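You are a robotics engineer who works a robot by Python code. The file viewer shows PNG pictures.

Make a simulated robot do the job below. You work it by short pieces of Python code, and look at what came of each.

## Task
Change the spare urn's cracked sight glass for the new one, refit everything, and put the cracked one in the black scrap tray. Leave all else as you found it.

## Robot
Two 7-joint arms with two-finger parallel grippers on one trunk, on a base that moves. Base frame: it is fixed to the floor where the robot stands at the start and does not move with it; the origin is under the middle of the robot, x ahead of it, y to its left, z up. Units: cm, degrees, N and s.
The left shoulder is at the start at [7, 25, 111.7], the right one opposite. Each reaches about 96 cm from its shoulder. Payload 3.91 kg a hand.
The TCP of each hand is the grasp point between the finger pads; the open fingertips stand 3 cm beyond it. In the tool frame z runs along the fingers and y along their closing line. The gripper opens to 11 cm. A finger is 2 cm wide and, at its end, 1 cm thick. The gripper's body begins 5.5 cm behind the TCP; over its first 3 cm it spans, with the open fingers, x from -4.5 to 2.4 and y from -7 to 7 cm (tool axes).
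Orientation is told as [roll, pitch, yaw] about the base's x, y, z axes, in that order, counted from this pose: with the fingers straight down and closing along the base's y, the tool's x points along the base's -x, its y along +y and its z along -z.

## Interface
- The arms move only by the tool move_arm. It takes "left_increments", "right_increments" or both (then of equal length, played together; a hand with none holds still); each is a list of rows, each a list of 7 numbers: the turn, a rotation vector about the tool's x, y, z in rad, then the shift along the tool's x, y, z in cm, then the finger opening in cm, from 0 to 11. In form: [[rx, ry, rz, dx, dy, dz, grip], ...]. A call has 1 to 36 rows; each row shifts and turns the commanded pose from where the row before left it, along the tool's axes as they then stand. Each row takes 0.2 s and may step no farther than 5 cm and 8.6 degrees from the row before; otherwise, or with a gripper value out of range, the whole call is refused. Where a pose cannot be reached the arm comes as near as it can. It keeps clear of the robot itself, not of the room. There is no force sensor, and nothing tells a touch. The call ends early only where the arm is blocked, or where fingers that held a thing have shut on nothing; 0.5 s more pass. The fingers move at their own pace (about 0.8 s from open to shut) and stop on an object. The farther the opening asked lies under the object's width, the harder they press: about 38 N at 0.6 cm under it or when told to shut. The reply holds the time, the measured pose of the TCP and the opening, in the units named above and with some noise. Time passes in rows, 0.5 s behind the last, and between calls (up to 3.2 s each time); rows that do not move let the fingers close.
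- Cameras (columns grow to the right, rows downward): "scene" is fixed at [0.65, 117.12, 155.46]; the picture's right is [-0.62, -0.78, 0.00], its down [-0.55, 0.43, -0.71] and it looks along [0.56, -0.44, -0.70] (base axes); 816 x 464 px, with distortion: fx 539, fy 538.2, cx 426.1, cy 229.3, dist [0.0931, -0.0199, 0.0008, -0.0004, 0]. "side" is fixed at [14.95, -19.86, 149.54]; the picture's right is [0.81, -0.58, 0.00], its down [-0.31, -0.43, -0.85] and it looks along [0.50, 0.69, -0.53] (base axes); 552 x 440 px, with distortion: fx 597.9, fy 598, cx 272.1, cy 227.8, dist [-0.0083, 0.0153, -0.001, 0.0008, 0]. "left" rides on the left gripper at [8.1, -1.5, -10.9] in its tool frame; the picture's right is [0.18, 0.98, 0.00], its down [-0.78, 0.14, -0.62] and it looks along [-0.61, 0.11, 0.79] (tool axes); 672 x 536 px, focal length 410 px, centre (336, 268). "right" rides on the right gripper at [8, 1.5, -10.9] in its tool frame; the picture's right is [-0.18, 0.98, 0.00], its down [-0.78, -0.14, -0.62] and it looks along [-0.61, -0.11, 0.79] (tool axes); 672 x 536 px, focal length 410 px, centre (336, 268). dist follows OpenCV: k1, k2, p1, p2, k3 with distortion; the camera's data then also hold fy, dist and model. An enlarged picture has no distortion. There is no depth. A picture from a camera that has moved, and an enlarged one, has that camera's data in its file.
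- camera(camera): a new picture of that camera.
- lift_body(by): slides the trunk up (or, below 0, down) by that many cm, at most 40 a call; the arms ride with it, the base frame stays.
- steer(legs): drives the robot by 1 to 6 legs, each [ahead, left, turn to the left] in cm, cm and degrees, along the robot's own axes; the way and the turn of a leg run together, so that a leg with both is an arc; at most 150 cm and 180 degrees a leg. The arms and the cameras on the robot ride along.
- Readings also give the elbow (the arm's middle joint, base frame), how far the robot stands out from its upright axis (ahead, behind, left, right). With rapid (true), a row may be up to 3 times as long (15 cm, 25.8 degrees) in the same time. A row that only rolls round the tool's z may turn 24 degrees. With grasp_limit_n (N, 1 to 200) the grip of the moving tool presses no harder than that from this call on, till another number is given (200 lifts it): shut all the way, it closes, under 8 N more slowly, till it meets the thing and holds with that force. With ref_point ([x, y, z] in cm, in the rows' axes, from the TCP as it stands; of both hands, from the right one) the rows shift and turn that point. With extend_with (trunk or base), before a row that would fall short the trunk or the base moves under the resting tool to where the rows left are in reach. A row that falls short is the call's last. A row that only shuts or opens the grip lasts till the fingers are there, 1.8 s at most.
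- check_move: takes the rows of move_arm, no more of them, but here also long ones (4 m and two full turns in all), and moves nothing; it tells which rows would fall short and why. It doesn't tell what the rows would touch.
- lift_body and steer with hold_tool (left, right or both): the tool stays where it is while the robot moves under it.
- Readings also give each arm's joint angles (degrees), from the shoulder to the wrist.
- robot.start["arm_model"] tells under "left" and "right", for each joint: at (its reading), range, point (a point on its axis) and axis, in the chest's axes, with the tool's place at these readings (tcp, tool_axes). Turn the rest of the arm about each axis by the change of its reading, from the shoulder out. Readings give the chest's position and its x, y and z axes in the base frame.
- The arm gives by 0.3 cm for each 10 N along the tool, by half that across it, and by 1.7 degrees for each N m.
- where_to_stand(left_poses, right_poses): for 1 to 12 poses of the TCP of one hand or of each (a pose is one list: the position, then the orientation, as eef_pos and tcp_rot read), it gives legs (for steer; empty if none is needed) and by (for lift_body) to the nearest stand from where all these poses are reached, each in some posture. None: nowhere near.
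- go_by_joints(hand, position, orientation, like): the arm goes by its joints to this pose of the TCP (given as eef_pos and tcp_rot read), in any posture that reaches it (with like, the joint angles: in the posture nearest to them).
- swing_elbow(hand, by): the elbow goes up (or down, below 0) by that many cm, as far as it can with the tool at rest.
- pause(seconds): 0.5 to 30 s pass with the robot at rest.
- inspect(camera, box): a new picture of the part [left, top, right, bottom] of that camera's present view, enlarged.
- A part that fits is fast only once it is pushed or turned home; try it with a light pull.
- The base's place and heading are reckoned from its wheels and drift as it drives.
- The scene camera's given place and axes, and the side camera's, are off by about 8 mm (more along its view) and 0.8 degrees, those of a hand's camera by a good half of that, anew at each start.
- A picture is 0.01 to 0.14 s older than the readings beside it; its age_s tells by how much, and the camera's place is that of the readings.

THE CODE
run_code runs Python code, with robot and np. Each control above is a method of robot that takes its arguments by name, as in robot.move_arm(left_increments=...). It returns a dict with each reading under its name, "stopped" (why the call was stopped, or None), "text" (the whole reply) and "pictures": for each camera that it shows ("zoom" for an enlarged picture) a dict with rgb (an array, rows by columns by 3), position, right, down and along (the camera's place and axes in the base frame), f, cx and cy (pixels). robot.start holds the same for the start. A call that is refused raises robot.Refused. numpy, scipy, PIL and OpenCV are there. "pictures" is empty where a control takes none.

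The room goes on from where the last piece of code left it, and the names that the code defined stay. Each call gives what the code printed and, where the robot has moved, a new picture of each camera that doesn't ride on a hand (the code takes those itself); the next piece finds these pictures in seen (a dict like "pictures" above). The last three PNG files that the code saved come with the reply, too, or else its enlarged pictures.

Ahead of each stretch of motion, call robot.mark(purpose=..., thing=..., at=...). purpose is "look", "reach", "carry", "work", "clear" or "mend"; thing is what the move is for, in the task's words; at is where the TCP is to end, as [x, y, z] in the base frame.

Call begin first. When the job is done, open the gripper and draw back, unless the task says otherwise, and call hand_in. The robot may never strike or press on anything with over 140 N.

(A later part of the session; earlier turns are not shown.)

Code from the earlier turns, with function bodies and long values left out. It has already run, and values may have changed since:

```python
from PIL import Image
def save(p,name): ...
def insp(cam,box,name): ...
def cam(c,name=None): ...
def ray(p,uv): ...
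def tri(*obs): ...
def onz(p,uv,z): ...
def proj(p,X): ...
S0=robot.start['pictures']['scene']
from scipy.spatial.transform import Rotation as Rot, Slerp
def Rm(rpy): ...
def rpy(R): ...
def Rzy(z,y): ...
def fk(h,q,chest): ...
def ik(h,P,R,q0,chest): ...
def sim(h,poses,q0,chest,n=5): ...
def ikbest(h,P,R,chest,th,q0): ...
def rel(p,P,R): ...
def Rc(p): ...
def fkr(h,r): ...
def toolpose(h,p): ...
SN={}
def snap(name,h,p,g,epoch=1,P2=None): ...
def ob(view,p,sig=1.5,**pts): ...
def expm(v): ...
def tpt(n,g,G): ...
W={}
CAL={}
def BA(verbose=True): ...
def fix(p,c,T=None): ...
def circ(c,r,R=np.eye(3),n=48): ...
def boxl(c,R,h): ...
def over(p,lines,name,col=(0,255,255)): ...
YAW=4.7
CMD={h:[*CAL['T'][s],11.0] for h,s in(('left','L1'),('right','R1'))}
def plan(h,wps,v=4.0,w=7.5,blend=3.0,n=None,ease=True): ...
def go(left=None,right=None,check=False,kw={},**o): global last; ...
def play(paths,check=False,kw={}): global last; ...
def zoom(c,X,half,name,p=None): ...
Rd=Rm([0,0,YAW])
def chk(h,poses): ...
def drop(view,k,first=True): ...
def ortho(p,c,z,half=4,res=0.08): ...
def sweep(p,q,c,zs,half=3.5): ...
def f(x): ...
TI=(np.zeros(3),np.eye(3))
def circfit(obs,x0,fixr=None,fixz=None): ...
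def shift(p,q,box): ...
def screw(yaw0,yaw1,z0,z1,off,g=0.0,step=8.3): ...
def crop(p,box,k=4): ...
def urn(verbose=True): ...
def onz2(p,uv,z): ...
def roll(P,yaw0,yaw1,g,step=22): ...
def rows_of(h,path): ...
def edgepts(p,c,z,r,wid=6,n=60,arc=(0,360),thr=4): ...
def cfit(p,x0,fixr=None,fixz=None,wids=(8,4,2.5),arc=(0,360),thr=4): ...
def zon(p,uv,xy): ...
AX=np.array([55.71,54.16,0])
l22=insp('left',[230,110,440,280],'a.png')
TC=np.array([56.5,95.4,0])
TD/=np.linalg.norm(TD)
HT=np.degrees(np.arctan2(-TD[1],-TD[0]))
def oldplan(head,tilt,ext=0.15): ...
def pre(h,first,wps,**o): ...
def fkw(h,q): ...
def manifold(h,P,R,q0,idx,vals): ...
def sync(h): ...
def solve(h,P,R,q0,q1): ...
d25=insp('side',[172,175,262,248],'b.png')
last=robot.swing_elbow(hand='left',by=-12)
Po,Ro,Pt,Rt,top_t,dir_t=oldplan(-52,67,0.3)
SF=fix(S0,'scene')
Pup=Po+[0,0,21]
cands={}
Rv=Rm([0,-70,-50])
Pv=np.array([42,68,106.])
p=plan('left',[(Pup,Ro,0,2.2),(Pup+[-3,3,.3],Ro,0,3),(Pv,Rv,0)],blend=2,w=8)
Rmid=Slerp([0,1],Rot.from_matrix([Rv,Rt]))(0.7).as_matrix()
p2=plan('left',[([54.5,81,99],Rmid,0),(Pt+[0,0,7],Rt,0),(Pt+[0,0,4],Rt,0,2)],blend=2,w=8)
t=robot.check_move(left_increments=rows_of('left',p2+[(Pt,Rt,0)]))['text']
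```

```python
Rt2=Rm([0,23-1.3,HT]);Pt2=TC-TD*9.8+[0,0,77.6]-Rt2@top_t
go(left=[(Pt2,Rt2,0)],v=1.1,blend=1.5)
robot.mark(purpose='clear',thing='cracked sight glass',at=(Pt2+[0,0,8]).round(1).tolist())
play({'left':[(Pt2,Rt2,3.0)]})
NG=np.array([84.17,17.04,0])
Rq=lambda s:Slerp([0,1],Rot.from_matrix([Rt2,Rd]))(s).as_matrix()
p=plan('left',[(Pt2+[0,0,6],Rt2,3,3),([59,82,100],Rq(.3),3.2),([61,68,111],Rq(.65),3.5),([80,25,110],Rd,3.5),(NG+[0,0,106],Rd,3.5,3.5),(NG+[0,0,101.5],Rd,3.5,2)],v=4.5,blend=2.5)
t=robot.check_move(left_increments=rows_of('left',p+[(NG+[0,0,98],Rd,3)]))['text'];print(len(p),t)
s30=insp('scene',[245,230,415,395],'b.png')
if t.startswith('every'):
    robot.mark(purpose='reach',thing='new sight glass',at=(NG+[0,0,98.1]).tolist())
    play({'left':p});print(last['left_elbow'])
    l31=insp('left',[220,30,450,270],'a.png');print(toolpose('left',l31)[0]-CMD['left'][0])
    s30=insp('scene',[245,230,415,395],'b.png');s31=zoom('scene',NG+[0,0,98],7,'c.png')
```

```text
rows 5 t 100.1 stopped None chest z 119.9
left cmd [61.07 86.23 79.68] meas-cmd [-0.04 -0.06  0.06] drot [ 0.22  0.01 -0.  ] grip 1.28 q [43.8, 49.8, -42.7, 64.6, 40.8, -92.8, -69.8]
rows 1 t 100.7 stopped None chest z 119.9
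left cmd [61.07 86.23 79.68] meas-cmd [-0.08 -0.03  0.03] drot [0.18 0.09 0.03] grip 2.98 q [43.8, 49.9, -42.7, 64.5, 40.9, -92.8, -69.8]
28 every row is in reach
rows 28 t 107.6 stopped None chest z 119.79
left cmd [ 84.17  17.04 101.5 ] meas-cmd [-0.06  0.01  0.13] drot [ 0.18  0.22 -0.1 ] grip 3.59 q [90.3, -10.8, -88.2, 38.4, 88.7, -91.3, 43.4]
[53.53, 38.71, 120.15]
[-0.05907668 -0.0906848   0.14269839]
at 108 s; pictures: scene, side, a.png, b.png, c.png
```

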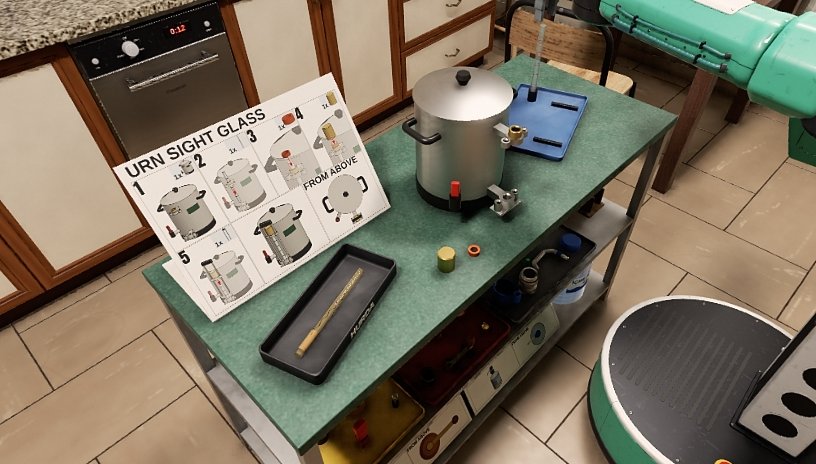

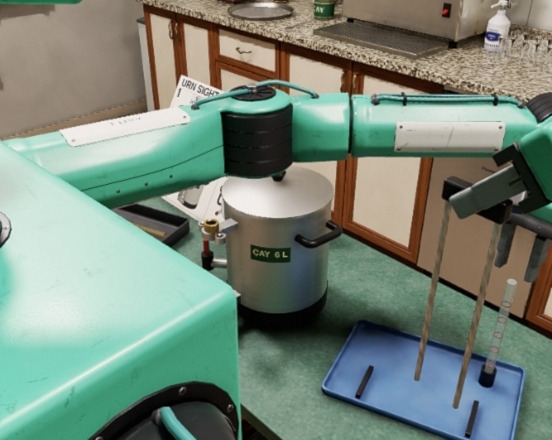

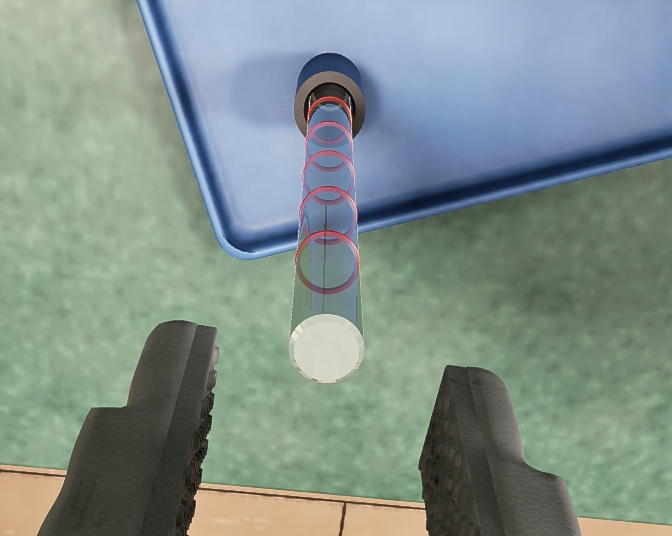

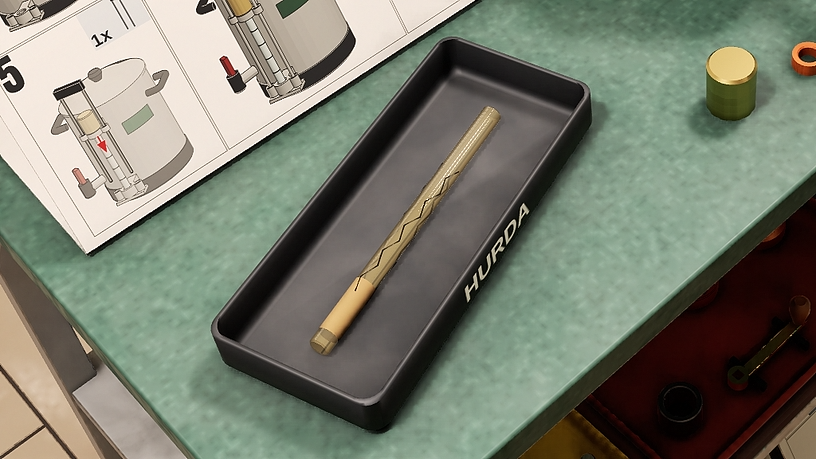

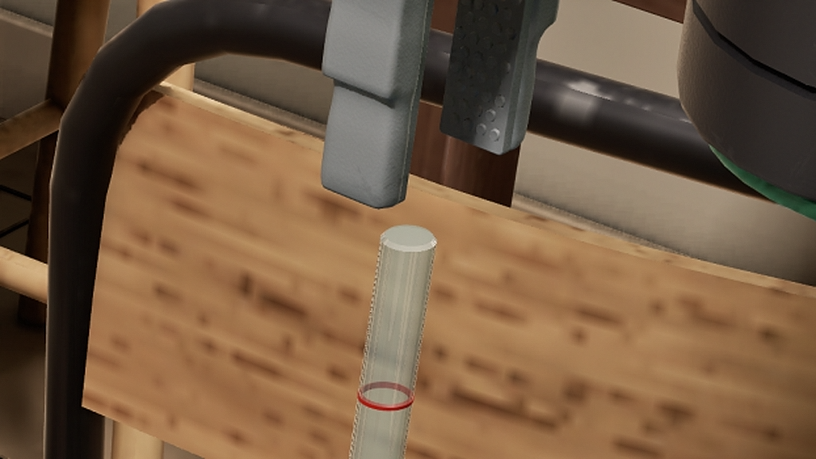

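```python
d31=insp('side',[465,230,552,305],'a.png');s31t=insp('scene',[480,80,556,156],'b.png');s31b=insp('scene',[470,150,546,226],'c.png')
snap('L31','left',l31,3.55,1,last['left_eef_pos'])
q=fix(l31,'left',(SN['L31']['P'],SN['L31']['R']))
X=onz2(q,(327,348),96.65);c=cfit(q,[X[0],X[1],96.62,.7],fixz=96.62,wids=(5,3,2));print(c)
X=onz2(q,(331,107),79.28);c2=cfit(q,[X[0],X[1],79.28,1.25],fixz=79.28,wids=(4,3,2),arc=(70,300));print(c2)
ob('L31',l31,1.5,ntop=proj(q,c[0][:3]+[0,0,.07]),hold=proj(q,c2[0][:3]))
ob('scene',s31,1.5,ntop=(409,236),T_L31_pm=(500,156),T_L31_mm=(439,134))
BA(False);P31,R31=CAL['T']['L31'];print(P31-CMD['left'][0],W['ntop'],W['hold'],W['ntop']-P31,rpy(R31))
```

```text
(array([84.187, 17.054, 96.62 ,  0.706]), 52, np.float64(0.33))
(array([84.135, 17.031, 79.28 ,  1.2  ]), 58, np.float64(0.46))
[-0.07397985 -0.03407067  0.11653209] [84.12169884 17.04799445 96.81300382] [84.127358   17.05032477 79.31022211] [ 0.02567869  0.04206512 -4.80352828] [0.13473717 0.28551024 4.57290248]
at 108 s; pictures: a.png, b.png, c.png
```

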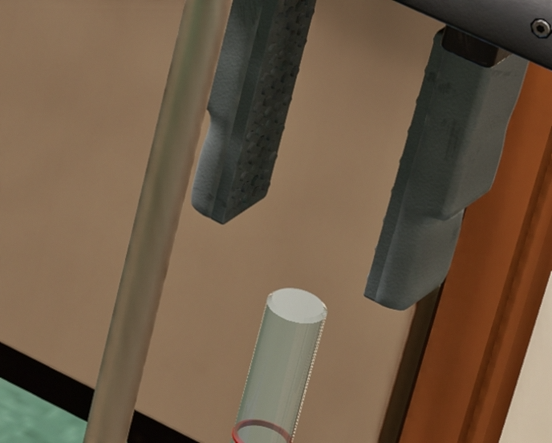

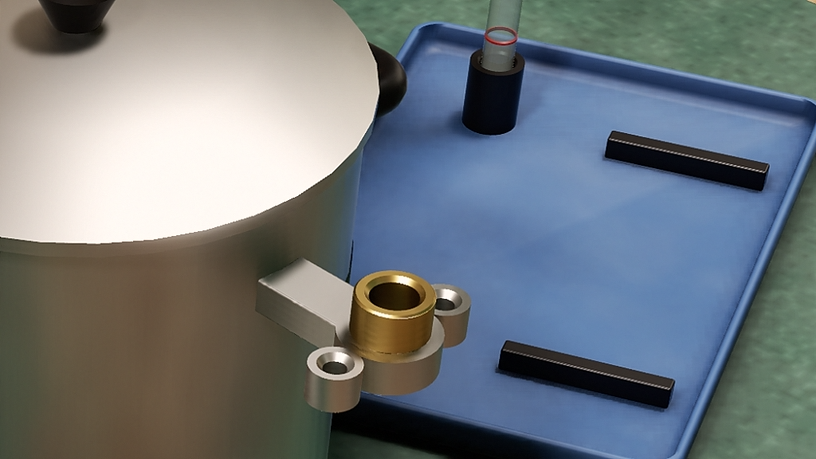

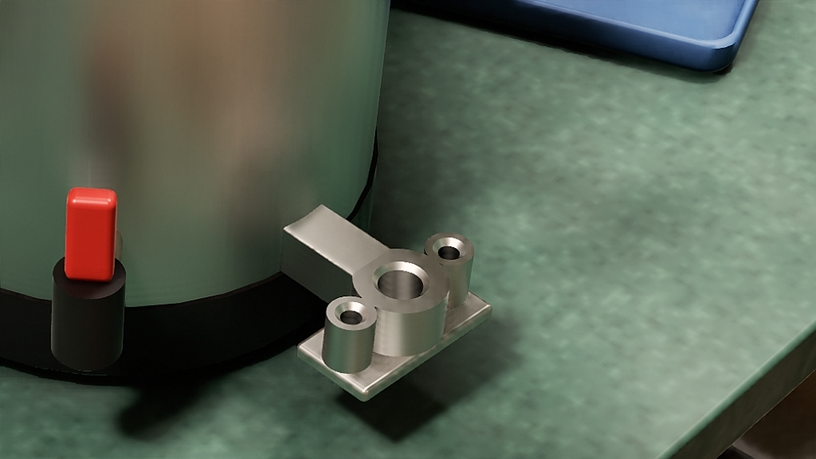

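```python
CMD['left'][1]=Rm([0.12,0.18,YAW]);Pn=np.array([84.17,17.06,98.2])
play({'left':plan('left',[(Pn,Rd,2.8)],v=1.2,blend=1.5)+[(Pn,Rd,0)]},kw=dict(grasp_limit_n=18))
l32=insp('left',[260,50,410,260],'a.png');print(toolpose('left',l32)[0]-CMD['left'][0])
ct=cfit(fix(l32,'left',TI),[0,0,1.55,.7],fixr=.7,wids=(10,5,3));print(ct)
robot.mark(purpose='carry',thing='new sight glass',at=(AX+[0,0,102]).tolist())
p=plan('left',[(Pn+[0,0,5.5],Rd,0,1.2),([62,34,120],Rd,0),(AX+[0,-5,122.5],Rd,0,3.5),(AX+[0,0,121.8],Rd,0,2)],blend=2)
t=robot.check_move(left_increments=rows_of('left',p+[(AX+[0,0,101.8],Rd,0)]))['text'];print(len(p),t)
if t.startswith('every') and 1.1<last['left_gripper_width']<1.5 and abs(ct[0][0])<.35:
    play({'left':p})
    l33=insp('left',[285,45,395,135],'a.png');print(toolpose('left',l33)[0]-CMD['left'][0])
    d33=insp('side',[172,175,262,248],'b.png');s33t=insp('scene',[480,80,556,156],'c.png')
```

```text
rows 6 t 109.9 stopped None chest z 119.79
left cmd [84.17 17.06 98.2 ] meas-cmd [-0.01 -0.03  0.19] drot [-0.09 -0.11 -0.  ] grip 1.26 q [87.5, -10.8, -88.5, 38.3, 86.9, -89.0, 43.3]
[-0.04096903  0.01861186  0.24959176]
(array([ 0.007, -0.012,  1.566,  0.7  ]), 53, np.float64(0.55))
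22 every row is in reach
rows 22 t 115.4 stopped None chest z 119.93
left cmd [ 55.71  54.16 121.8 ] meas-cmd [-0.11  0.04 -0.22] drot [-0.09 -0.11 -0.  ] grip 1.26 q [112.9, 57.7, -86.5, 108.4, 109.5, -107.3, 48.3]
[ 0.00323995  0.00424639 -0.18176524]
at 115 s; pictures: scene, side, a.png, b.png, c.png
```

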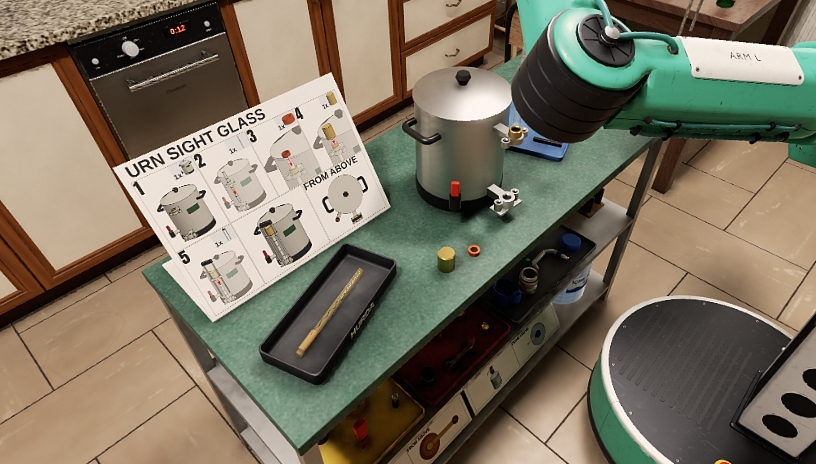

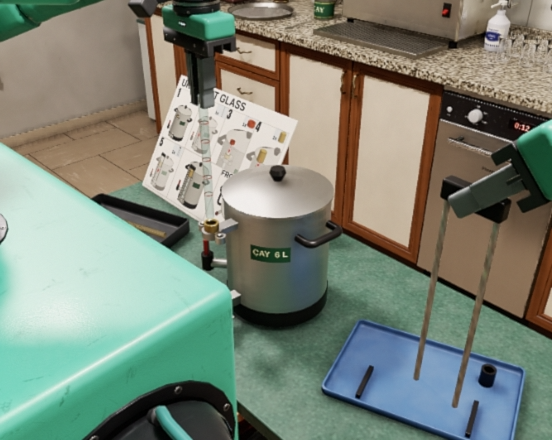

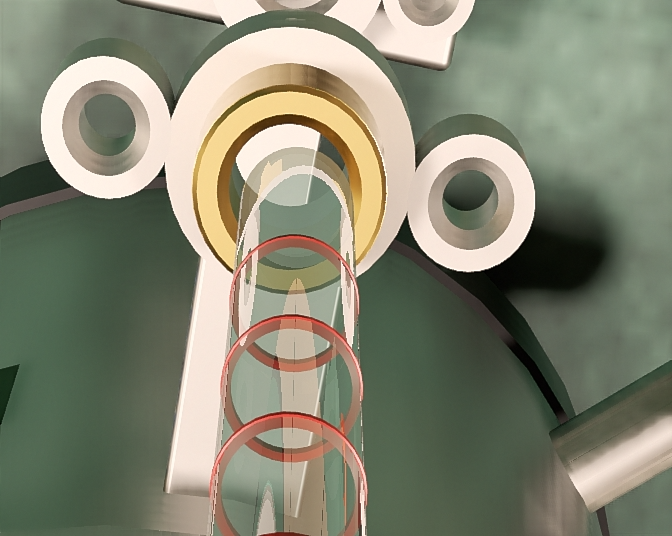

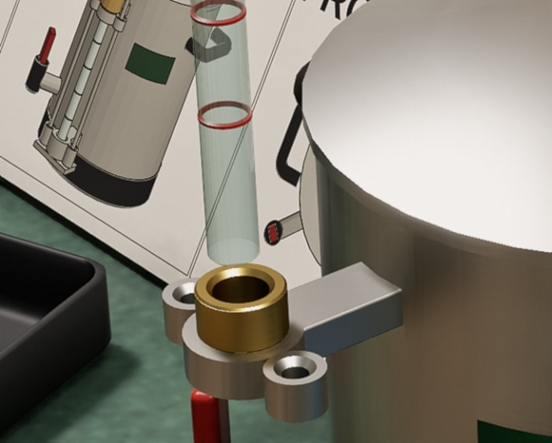

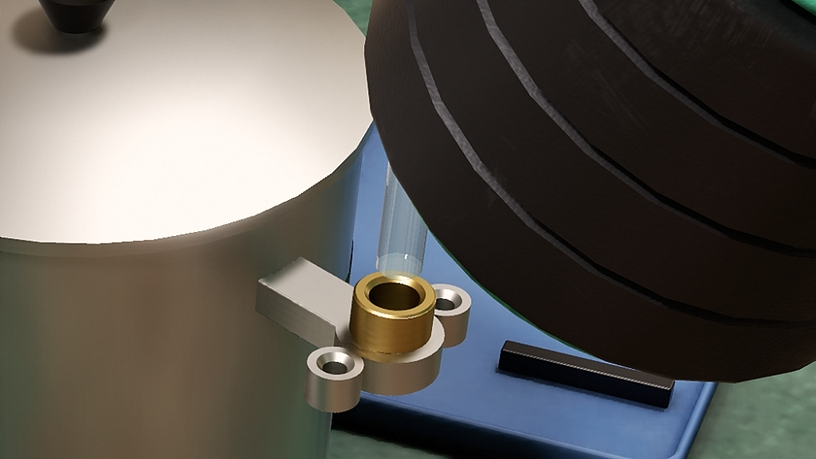

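```python
ql=fix(l33,'left');qd=fix(d33,'side');qs=fix(s33t,'scene')
def anchor(p,uv,X):
    "shift the camera so that X falls on uv"
    o,d=ray(p,uv);q=dict(p);q['position']=o+(X-o)-d*((X-o)@d);return q
NK=AX+[0,0,98.55]
cs=[]
for q,uv in((ql,(290,188)),(qd,(240,286)),(qs,(395,294))):
    X=onz2(q,uv,98.55);c=cfit(q,[X[0],X[1],98.55,1.2],fixz=98.55,wids=(3,2,1.5));print(c);cs.append(anchor(q,proj(q,c[0][:3]),NK))
X,e=tri((cs[0],(297,206)),(cs[1],(233,253)),(cs[2],(399,268)));print(X-AX,e)
print('ring1',tri((cs[0],(294,302)),(cs[1],(225,114.5)))[0]-AX,'ring2',tri((cs[0],(292,387)),(cs[1],(218,12)))[0]-AX)
ims=[]
for q,b in zip(cs,((190,90,400,300),(185,220,290,325),(345,225,450,330))):
    over(q,[circ(X,.7)],'t1.png');ims.append(np.array(Image.open('t1.png').crop(b).resize((420,420),Image.BICUBIC)))
Image.fromarray(np.hstack(ims)).save('a.png')
```

```text
(array([55.885, 54.116, 98.55 ,  1.207]), 28, np.float64(0.57))
(array([55.691, 54.18 , 98.55 ,  1.257]), 57, np.float64(1.04))
(array([55.706, 54.177, 98.55 ,  1.258]), 58, np.float64(1.2))
[-0.09  0.09 99.6 ] [0.02, 0.01, 0.03]
ring1 [ -0.09   0.07 103.81] ring2 [ -0.1    0.07 106.8 ]
at 115 s; pictures: t1.png, a.png
```

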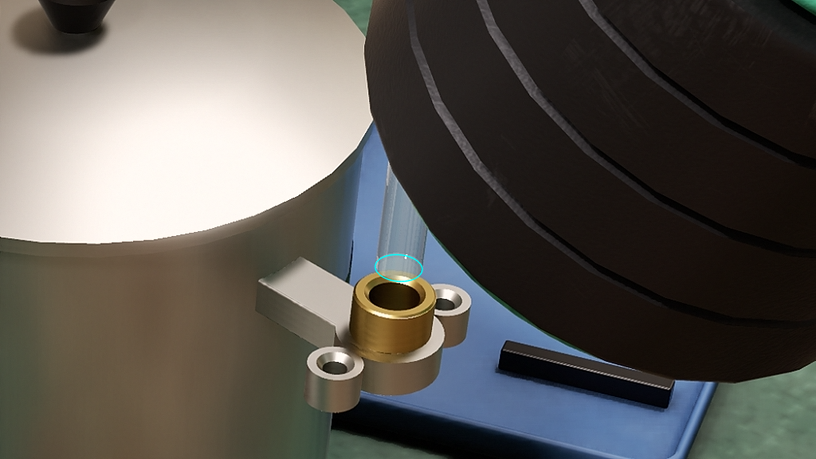

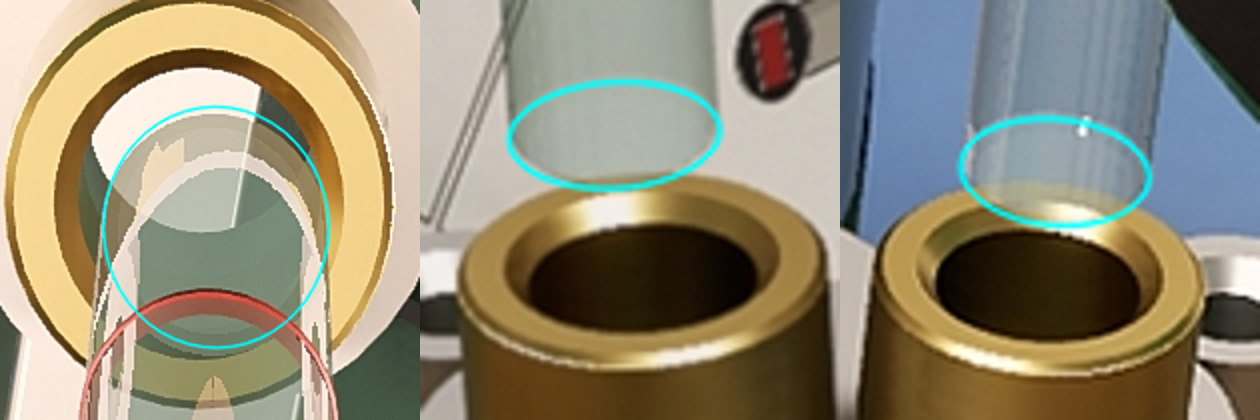

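```python
robot.mark(purpose='work',thing='new sight glass',at=(AX+[0,0,102]).tolist())
la=insp('left',[260,50,410,260],'t1.png');c0=cfit(fix(la,'left',TI),[0,0,1.55,.7],fixr=.7,wids=(10,5,3));print(c0)
A1=AX+[.07,-.08,0]
go(left=[(A1+[0,0,121.3],Rd,0,.6),(A1+[0,0,119.8],Rd,0,.6)],blend=1)
la=insp('left',[260,50,410,260],'t1.png');c1=cfit(fix(la,'left',TI),[0,0,1.55,.7],fixr=.7,wids=(10,5,3));print(c1)
dz=last['left_eef_pos'][2]-119.8
if dz<.25 and abs(c1[0][:3]-c0[0][:3]).max()<.12:
    go(left=[(A1+[0,0,117],Rd,0,1.2),(AX+[.04,-.06,105.1],Rd,0,1.8)],blend=2)
l34=insp('left',[285,45,395,135],'a.png');print(toolpose('left',l34)[0]-CMD['left'][0])
l34b=insp('left',[230,110,440,280],'b.png');s34b=insp('scene',[470,150,546,226],'c.png');print(shift(s31b,s34b,(295,290,385,398)))
```

```text
(array([-0.131,  0.016,  1.8  ,  0.7  ]), 49, np.float64(0.68))
rows 5 t 116.7 stopped None chest z 119.93
left cmd [ 55.78  54.08 119.8 ] meas-cmd [0.05 0.05 0.01] drot [-0.09 -0.11 -0.  ] grip 1.26 q [111.3, 58.1, -86.9, 109.8, 108.1, -105.6, 48.6]
(array([-0.168,  0.028,  1.861,  0.7  ]), 50, np.float64(0.76))
rows 11 t 119.4 stopped None chest z 119.89
left cmd [ 55.75  54.1  105.1 ] meas-cmd [-0.22 -0.1  -0.07] drot [-0.09 -0.11 -0.  ] grip 1.26 q [99.7, 61.9, -94.7, 116.9, 95.7, -91.2, 49.0]
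[-0.12003964 -0.1943025   0.02857176]
(array([ 0.1 , -0.07], dtype=float32), 0.93)
at 119 s; pictures: scene, side, a.png, b.png, c.png
```

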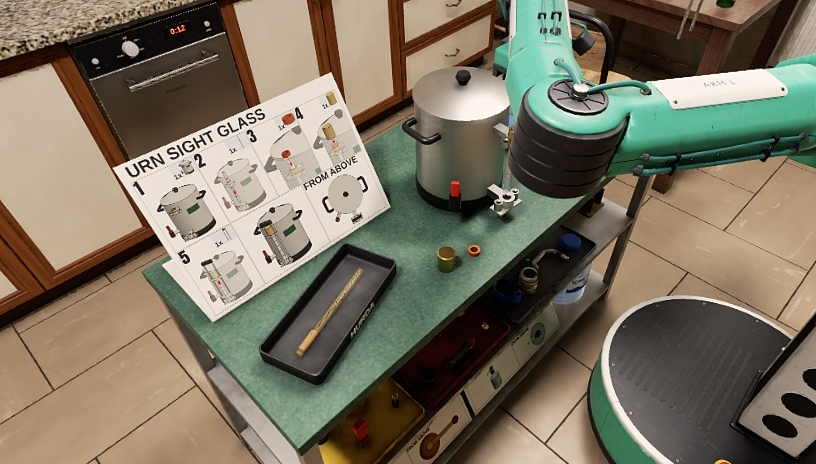

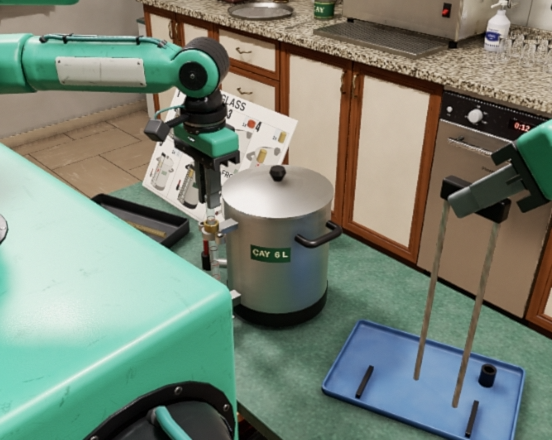

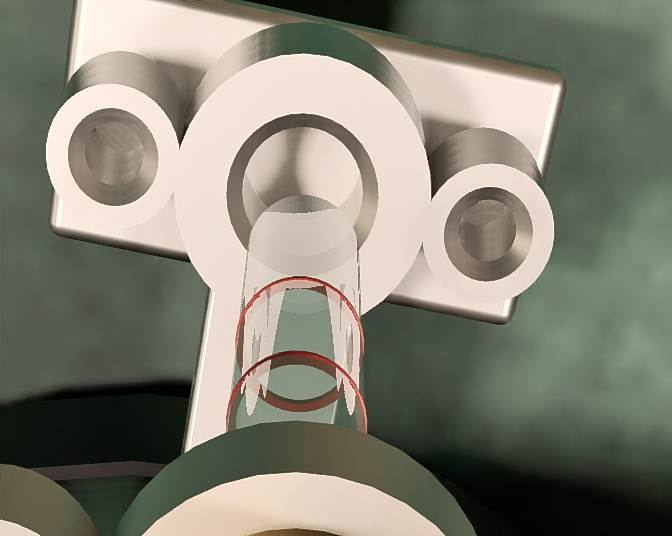

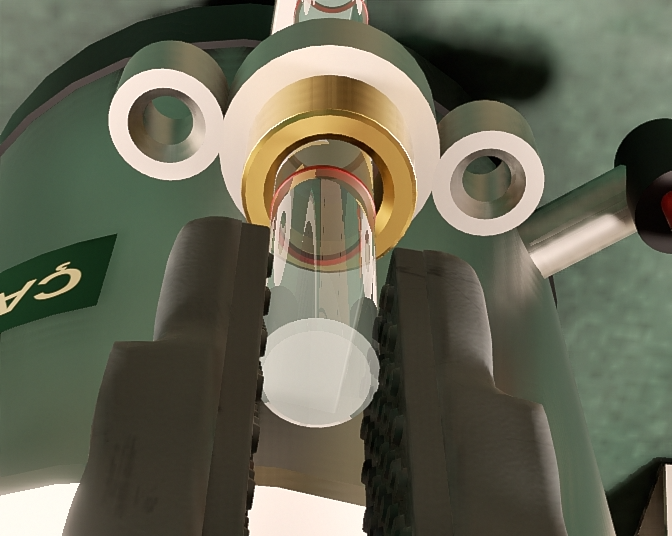

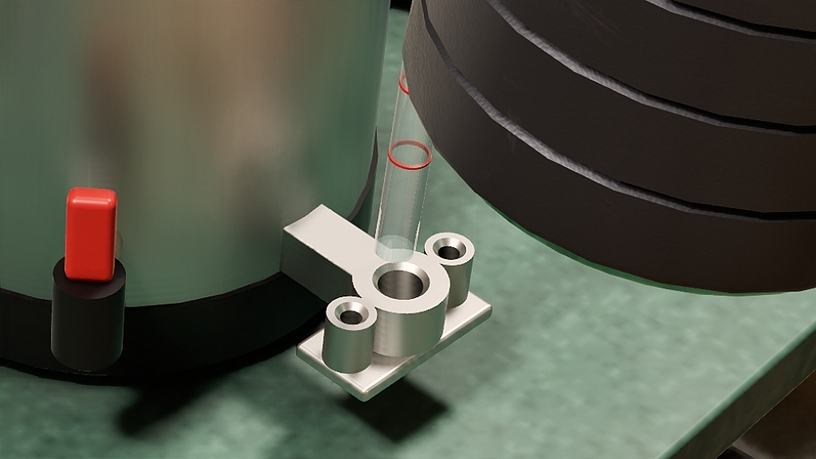

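```python
SK=AX+[0,0,82.02]
def foot(l,s,ul,us,ul0,us0=(401,280)):
    cs=[]
    for q,uv in((fix(l,'left'),ul0),(fix(s,'scene'),us0)):
        X=onz2(q,uv,82.02);c=cfit(q,[X[0],X[1],82.02,.97],fixz=82.02,wids=(3,2,1.5));print(c);cs.append(anchor(q,proj(q,c[0][:3]),SK))
    for a,b in zip(ul,us):
        X,e=tri((cs[0],a),(cs[1],b));print(X-AX,e)
foot(l34,s34b,[(301,254),(300,340)],[(396,249),(409,154.5)],(302,191))
q=fix(l34b,'left',TI)
print('neck in tool',cfit(q,[*onz2(q,(329,190),6.5)[:2],6.5,1.25],fixz=6.5,wids=(4,3,2)),cfit(q,[*onz2(q,(487,183),7.87)[:2],7.87,.855],fixz=7.87,wids=(4,3,2)),cfit(q,[*onz2(q,(166,125),7.87)[:2],7.87,.855],fixz=7.87,wids=(4,3,2)))
print('top in tool',cfit(q,[0,0,1.566,.7],fixz=1.566,wids=(6,3,2)))
```

```text
(array([55.851, 53.983, 82.02 ,  0.975]), 58, np.float64(0.25))
(array([55.721, 54.193, 82.02 ,  0.97 ]), 57, np.float64(0.69))
[ 0.35  0.08 83.25] [0.03, 0.03]
[ 0.22  0.08 87.42] [0.03, 0.03]
neck in tool (array([-0.145,  0.12 ,  6.5  ,  1.236]), 55, np.float64(0.38)) (array([-0.192,  2.571,  7.87 ,  0.854]), 54, np.float64(0.26)) (array([-0.119, -2.324,  7.87 ,  0.853]), 55, np.float64(0.34))
top in tool (array([ 0.012, -0.019,  1.566,  0.712]), 48, np.float64(0.31))
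at 119 s; pictures: none, as the robot has not moved
```

```python
R1=Rm([0,1.1,YAW]);G=CMD['left'][0]+Rd@[0,0,2.3]+[.14,.13,-.6]
go(left=[(G-R1@[0,0,2.3],R1,0)],v=.5,blend=1)
l35=insp('left',[285,45,395,135],'a.png');print(toolpose('left',l35)[0]-CMD['left'][0])
l35b=insp('left',[230,110,440,280],'b.png');s35b=insp('scene',[470,150,546,226],'c.png');print(shift(s31b,s35b,(295,290,385,398)))
```

```text
rows 3 t 120.2 stopped None chest z 119.89
left cmd [ 55.93  54.23 104.5 ] meas-cmd [-0.09 -0.04  0.02] drot [-0.18 -0.22 -0.1 ] grip 1.26 q [99.1, 61.5, -94.9, 116.0, 95.9, -91.2, 48.5]
[-0.08406828 -0.07515916  0.04324992]
(array([ 0.1 , -0.07], dtype=float32), 0.94)
at 120 s; pictures: scene, side, a.png, b.png, c.png
```

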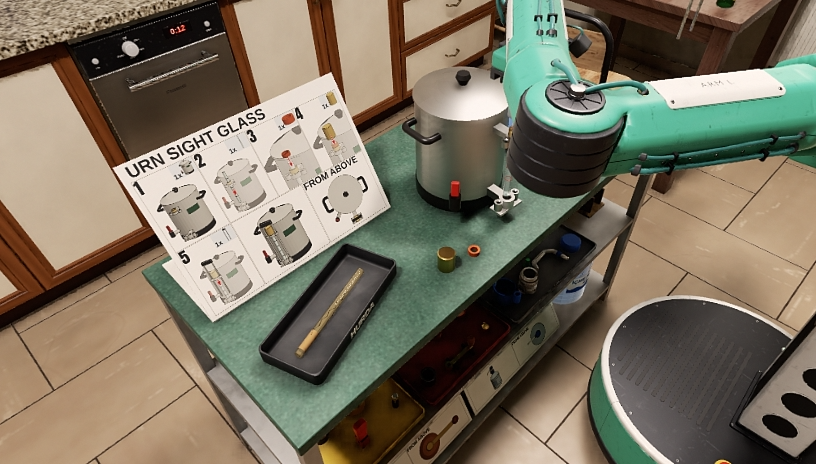

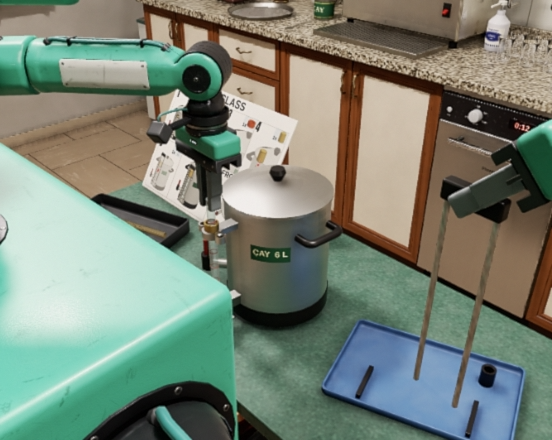

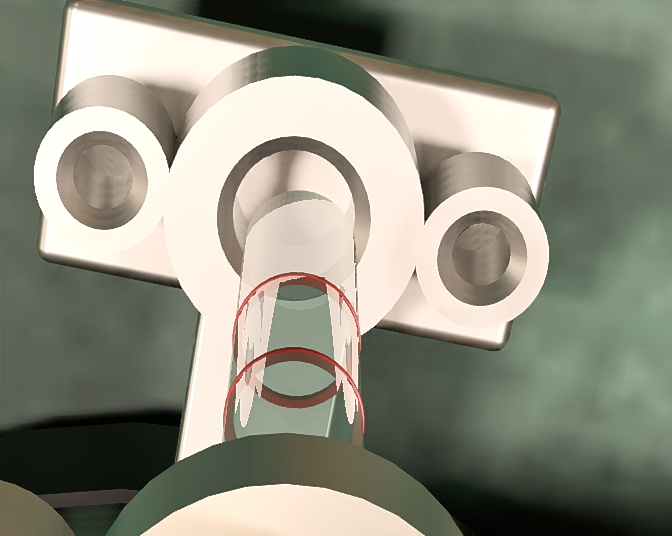

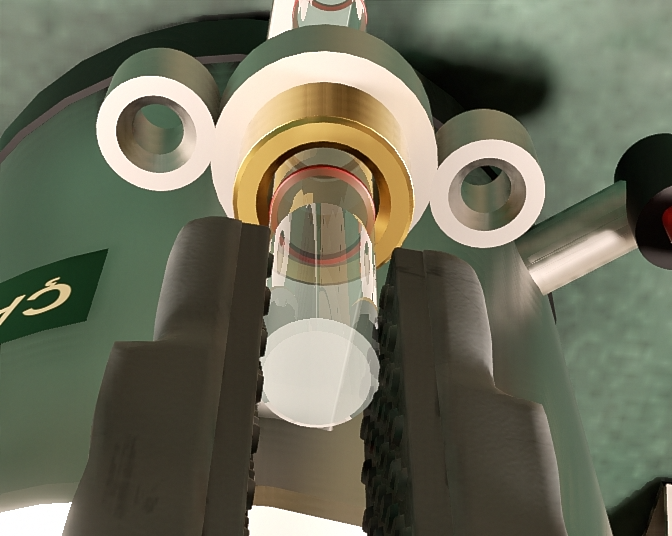

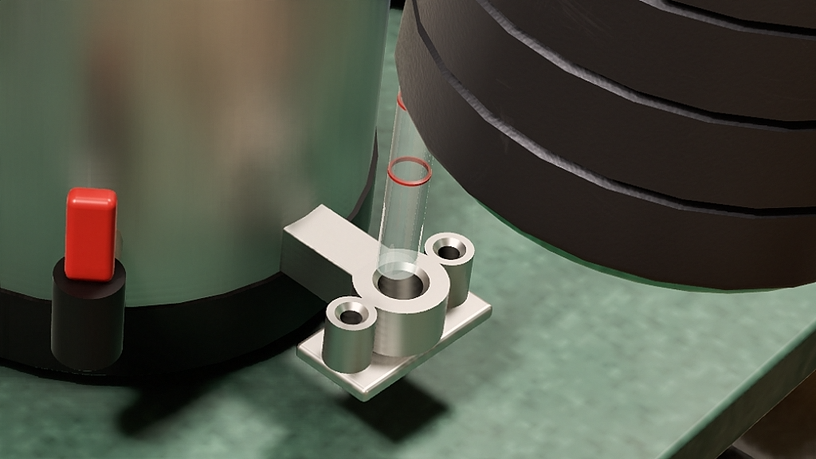

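```python
foot(l35,s35b,[(299,249),(297,336)],[(399,264),(409,171.5)],(294,214))
```

```text
(array([55.79 , 54.146, 82.02 ,  0.967]), 21, np.float64(0.47))
(array([55.723, 54.193, 82.02 ,  0.97 ]), 58, np.float64(0.67))
[ 0.14  0.1  82.73] [0.05, 0.05]
[ 0.14  0.1  86.78] [0.01, 0.01]
at 120 s; pictures: none, as the robot has not moved
```

```python
R2=Rm([-.15,1.35,YAW]);G=CMD['left'][0]+R1@[0,0,2.3]+[-.05,-.04,-.35];Pi=G-R2@[0,0,2.3];Pf=np.array([Pi[0],Pi[1],101.82])
go(left=[(Pi,R2,0,.4),(Pf,R2,0,.5)],blend=1)
l36=insp('left',[285,45,395,135],'a.png');print(toolpose('left',l36)[0]-CMD['left'][0])
l36b=insp('left',[230,110,440,280],'t1.png');d36=insp('side',[172,175,262,248],'b.png');s36b=insp('scene',[470,150,546,226],'c.png');print(shift(s31b,s36b,(295,290,385,398)));save(l36,'a.png')
print(shift(l35b,l36b,(262,320,380,430)))
```

```text
rows 7 t 121.9 stopped None chest z 119.72
left cmd [ 55.89  54.2  101.82] meas-cmd [-0.09 -0.13  0.16] drot [ 0.08 -0.34 -0.1 ] grip 1.26 q [96.4, 61.4, -95.8, 116.0, 93.4, -89.0, 48.5]
[ 0.02079145 -0.11579681  0.25488465]
(array([ 0.11, -0.07], dtype=float32), 0.93)
(array([0.25, 0.88], dtype=float32), 0.75)
at 122 s; pictures: scene, side, b.png, c.png, a.png
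```

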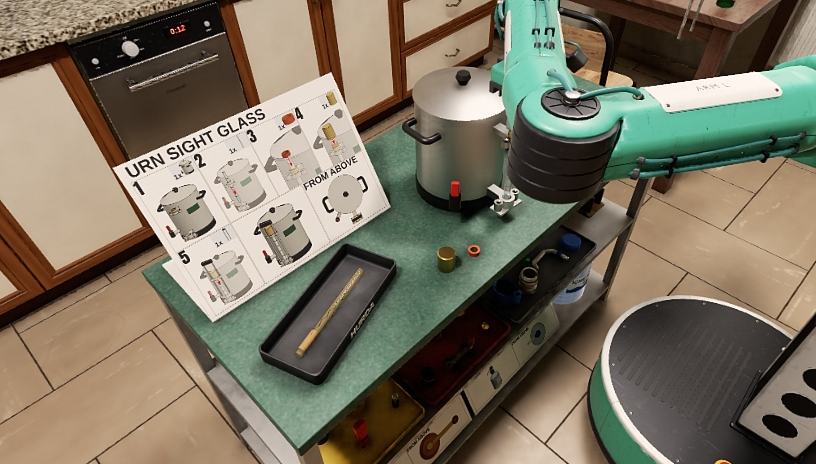

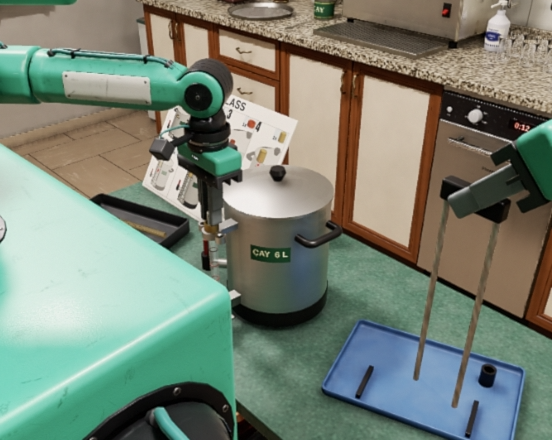

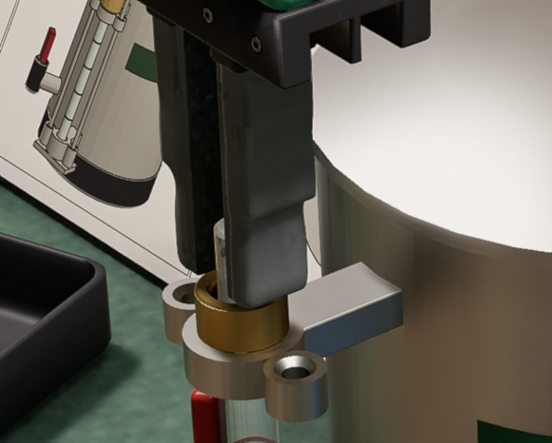

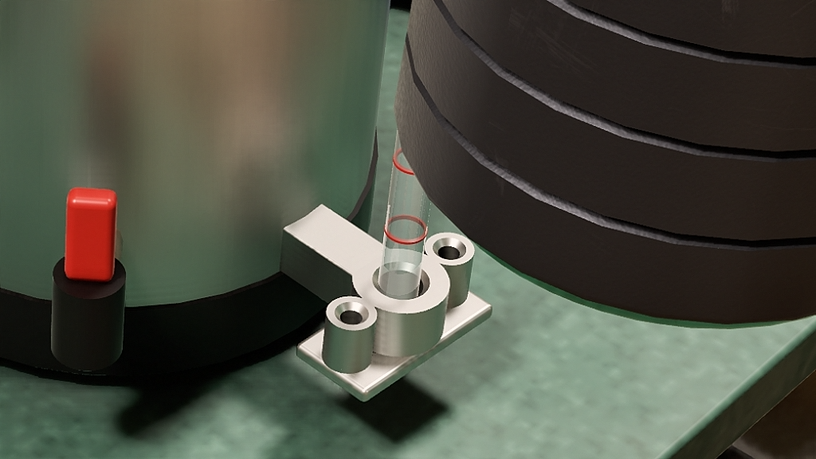

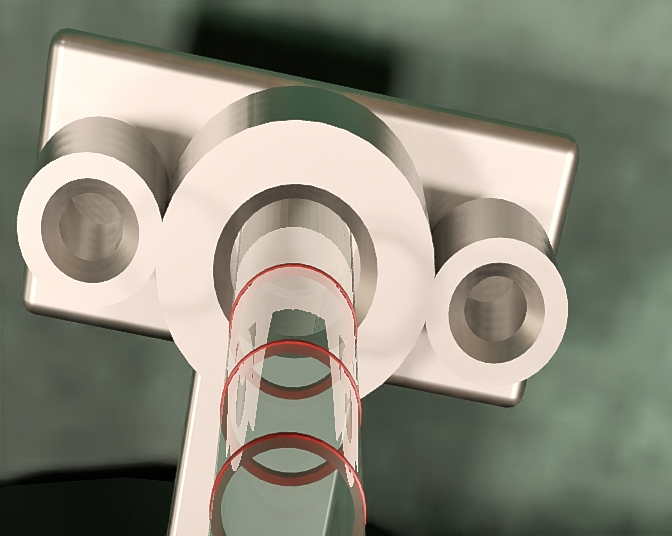

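```python
print('ring1 z',zon(fix(s36b,'scene'),(405,229),AX))
ss=zoom('scene',[52.3,69,77],6,'t1.png');q=fix(ss,'scene')
print(cfit(q,[52.05,65.95,77.04,1.18],fixz=77.04,wids=(6,3,2)),cfit(q,[52.7,72.5,80.09,1.545],fixz=80.09,wids=(4,3,2)))
robot.mark(purpose='reach',thing='red seal of the sight glass',at=[52.1,65.9,79.2])
PS=np.array([52.1,65.93,0])
p=pre('left',[(Pf+[0,0,.1],R2,3.0)],[(Pf+[0,0,4],Rd,3.6,2),(PS+[0,0,104.5],Rd,3.8,3.5),(PS+[0,0,84],Rd,3.8),(PS+[0,0,81.3],Rd,3.8,2)],blend=2.5)
t=robot.check_move(left_increments=rows_of('left',p+[(PS+[0,0,79.1],Rd,3)]))['text'];print(len(p),t)
if t.startswith('every'):
    play({'left':p})
    l37=insp('left',[230,110,440,280],'a.png');print(toolpose('left',l37)[0]-CMD['left'][0])
    d37=insp('side',[172,175,262,248],'t1.png')
    Image.fromarray(np.hstack([crop(p,(160,195,330,400),3) for p in(d25,d37)])).save('b.png')
    print(cfit(fix(l37,'left',TI),[0,0,4.26,1.18],fixr=1.18,wids=(14,8,4,3)))
```

```text
ring1 z [55.79 54.23 84.29]
(array([52.088, 65.951, 77.04 ,  1.18 ]), 60, np.float64(0.05)) (array([52.691, 72.593, 80.09 ,  1.552]), 54, np.float64(0.69))
16 every row is in reach
rows 16 t 125.5 stopped None chest z 119.89
left cmd [52.1  65.93 81.3 ] meas-cmd [ 0.1  -0.16 -0.13] drot [-0.19 -0.12 -0.2 ] grip 3.79 q [78.1, 70.3, -105.7, 106.1, 77.8, -65.2, 33.2]
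[ 0.18441012 -0.0984527   0.01830955]
(array([0.062, 0.174, 4.234, 1.18 ]), 59, np.float64(0.33))
at 125 s; pictures: scene, side, a.png, t1.png, b.png
```

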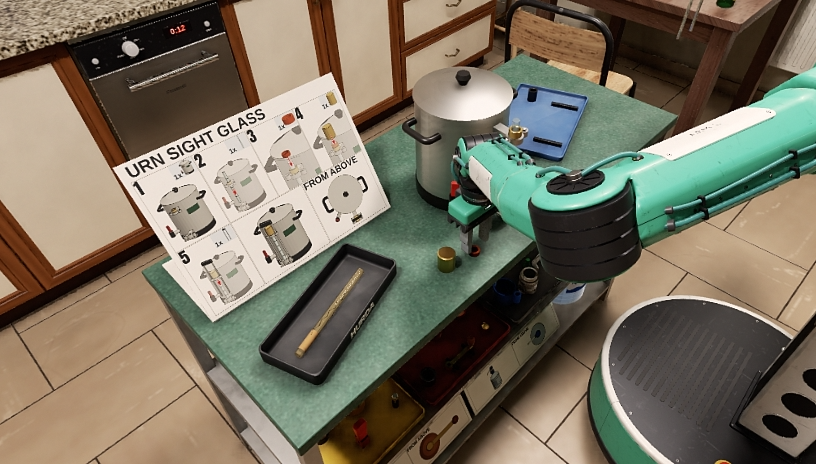

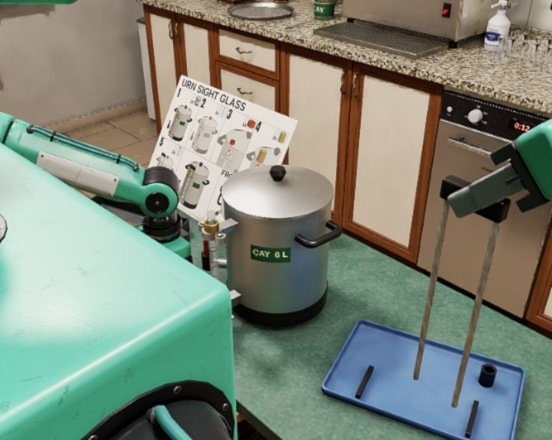

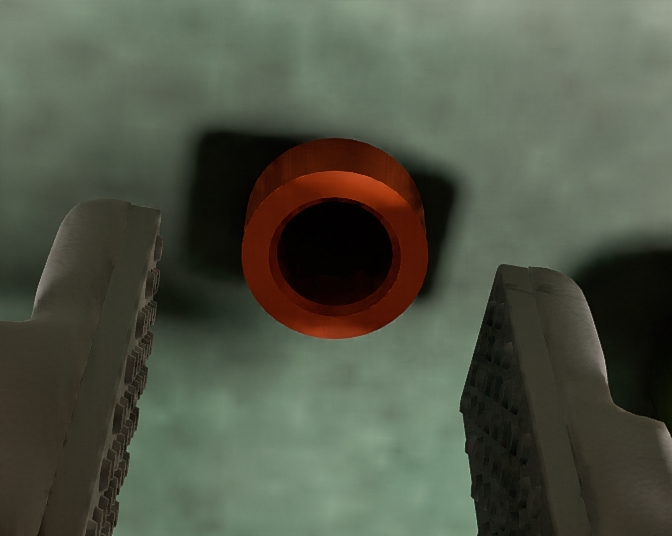

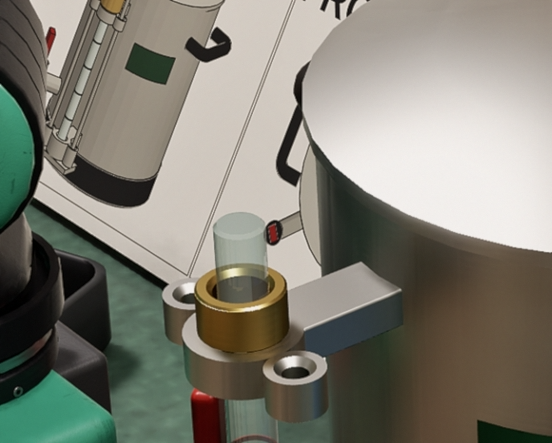

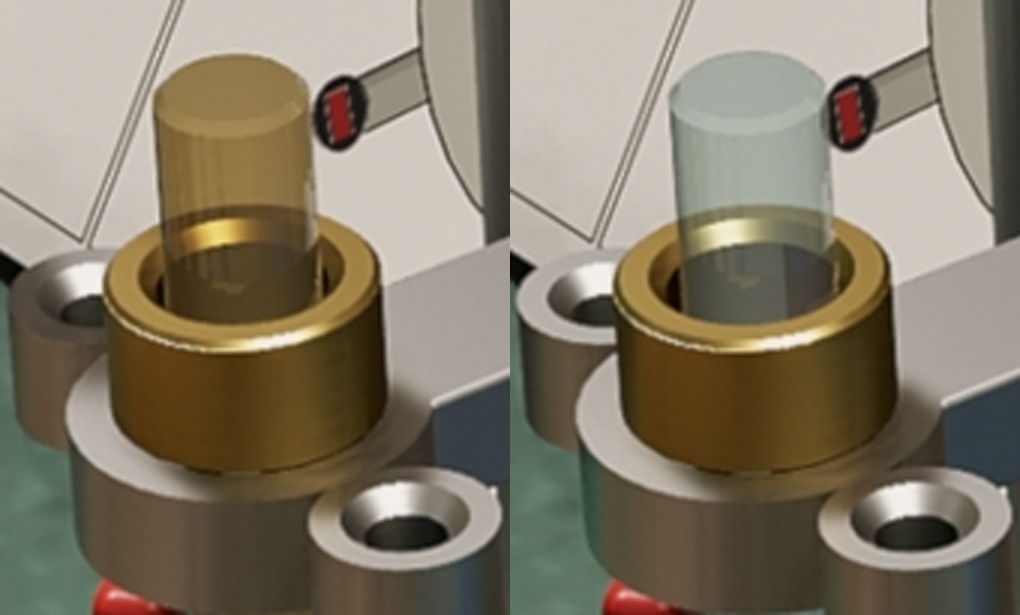

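```python
Pg_=CMD['left'][0]+Rd@[.06,.17,2.05]
play({'left':plan('left',[(Pg_,Rd,3.4)],v=.9,blend=1.5)+[(Pg_,Rd,0)]},kw=dict(grasp_limit_n=15))
l38=insp('left',[230,110,440,280],'a.png');cs_=cfit(fix(l38,'left',TI),[0,0,2.15,1.18],fixr=1.18,wids=(10,5,3));print(cs_)
if 2.05<last['left_gripper_width']<2.45:
    robot.mark(purpose='carry',thing='red seal of the sight glass',at=(AX+[0,0,101.7]).tolist())
    A2=AX+[.12,.05,0]
    go(left=[(Pg_+[0,0,3],Rd,0,2),(PS+[0,0,105],Rd,0),(A2+[-.5,2,105.3],Rd,0,3.2),(A2+[0,0,104.3],Rd,0,1.2)],blend=2.5)
    l39=insp('left',[230,110,440,280],'a.png');print(toolpose('left',l39)[0]-CMD['left'][0])
    d39=insp('side',[172,175,262,248],'b.png')
    print(cfit(fix(l39,'left',TI),cs_[0],fixr=1.18,wids=(6,4,3)))
```

```text
rows 5 t 127.4 stopped None chest z 119.91
left cmd [52.03 66.09 79.25] meas-cmd [ 0.1  -0.22 -0.28] drot [-0.1  -0.01 -0.2 ] grip 2.26 q [77.0, 69.0, -107.9, 104.4, 76.8, -62.3, 33.4]
(array([0.266, 0.028, 1.934, 1.18 ]), 16, np.float64(0.62))
rows 15 t 130.7 stopped None chest z 119.89
left cmd [ 55.83  54.21 104.3 ] meas-cmd [-0.18 -0.38 -0.07] drot [ 0.   0.  -0.2] grip 2.25 q [98.7, 61.7, -95.0, 116.8, 94.7, -90.4, 49.0]
[-0.09308617 -0.27831514 -0.01135723]
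(array([ 0.36 , -0.011,  1.809,  1.18 ]), 22, np.float64(1.51))
at 131 s; pictures: scene, side, a.png, b.png
```

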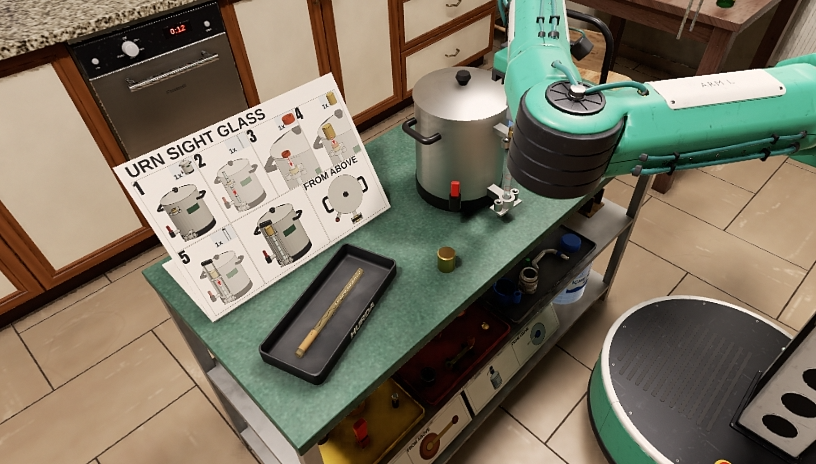

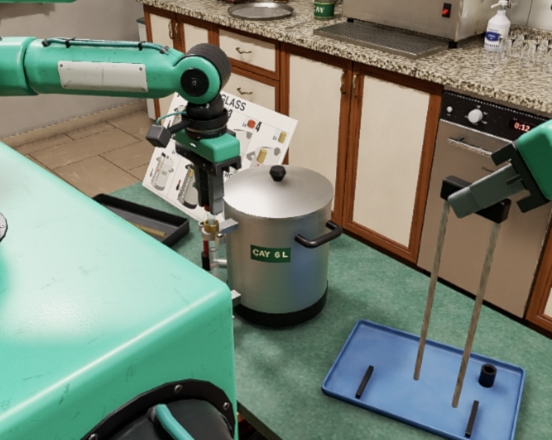

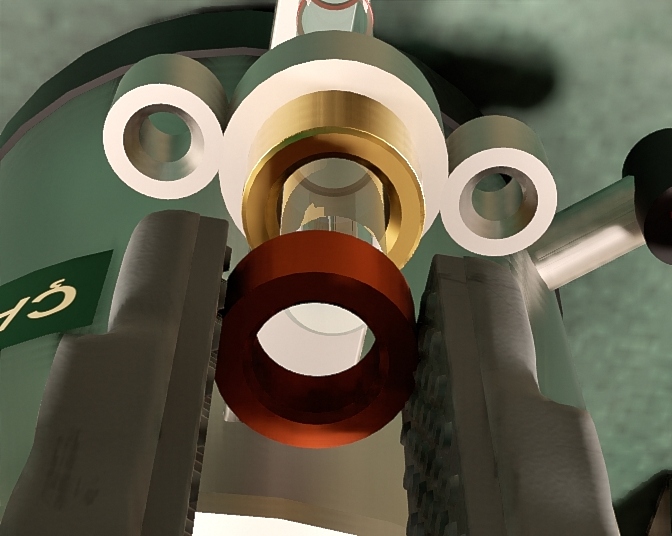

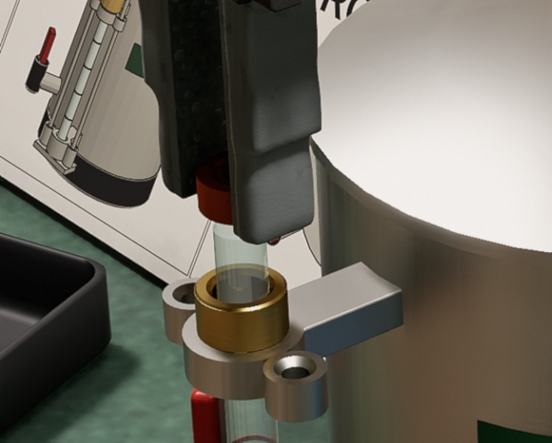

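```python
def rel_fit(l,ul,ur,zr):
    q=fix(l,'left',TI);out=[]
    for uv in(ul,ur):
        c=cfit(q,[*onz2(q,uv,zr)[:2],zr,.855],fixz=zr,wids=(5,3,2));out.append(c[0])
    a,b=out[0][:3],out[1][:3];k=4.9/np.linalg.norm(a-b);m=q['position']+k*((a+b)/2-q['position'])
    print('rings mid in tool',m.round(3),'k',round(k,4),'yaw',np.degrees(np.arctan2((a-b)[0],(a-b)[1])).round(2));return m
q=fix(l39,'left',TI)
cs_=cfit(q,[*onz2(q,(314,357),2.0)[:2],2.0,1.18],fixr=1.18,wids=(5,3,2),thr=2);print('seal',cs_)
m=rel_fit(l39,(499,199),(163,141),7.07)
rel_fit(l22,(481,177),(150,119),7.5);rel_fit(l34b,(487,183),(166,125),7.87)
gt=m+[0,0,-3.22]
over(q,[circ(cs_[0][:3],1.18),circ(gt,.7),circ(m+[0,0,-1.33],1.25)],'a.png');Image.open('a.png').crop((200,100,460,460)).resize((780,1080),Image.BICUBIC).save('a.png')
```

```text
seal (array([-0.134, -0.015,  2.004,  1.18 ]), 31, np.float64(0.36))
rings mid in tool [-0.039  0.167  6.993] k 0.9956 yaw -0.8
rings mid in tool [ 0.039 -0.077  7.488] k 0.9993 yaw -0.7
rings mid in tool [-0.163  0.125  7.887] k 1.0009 yaw -0.85
at 131 s; pictures: a.png
```

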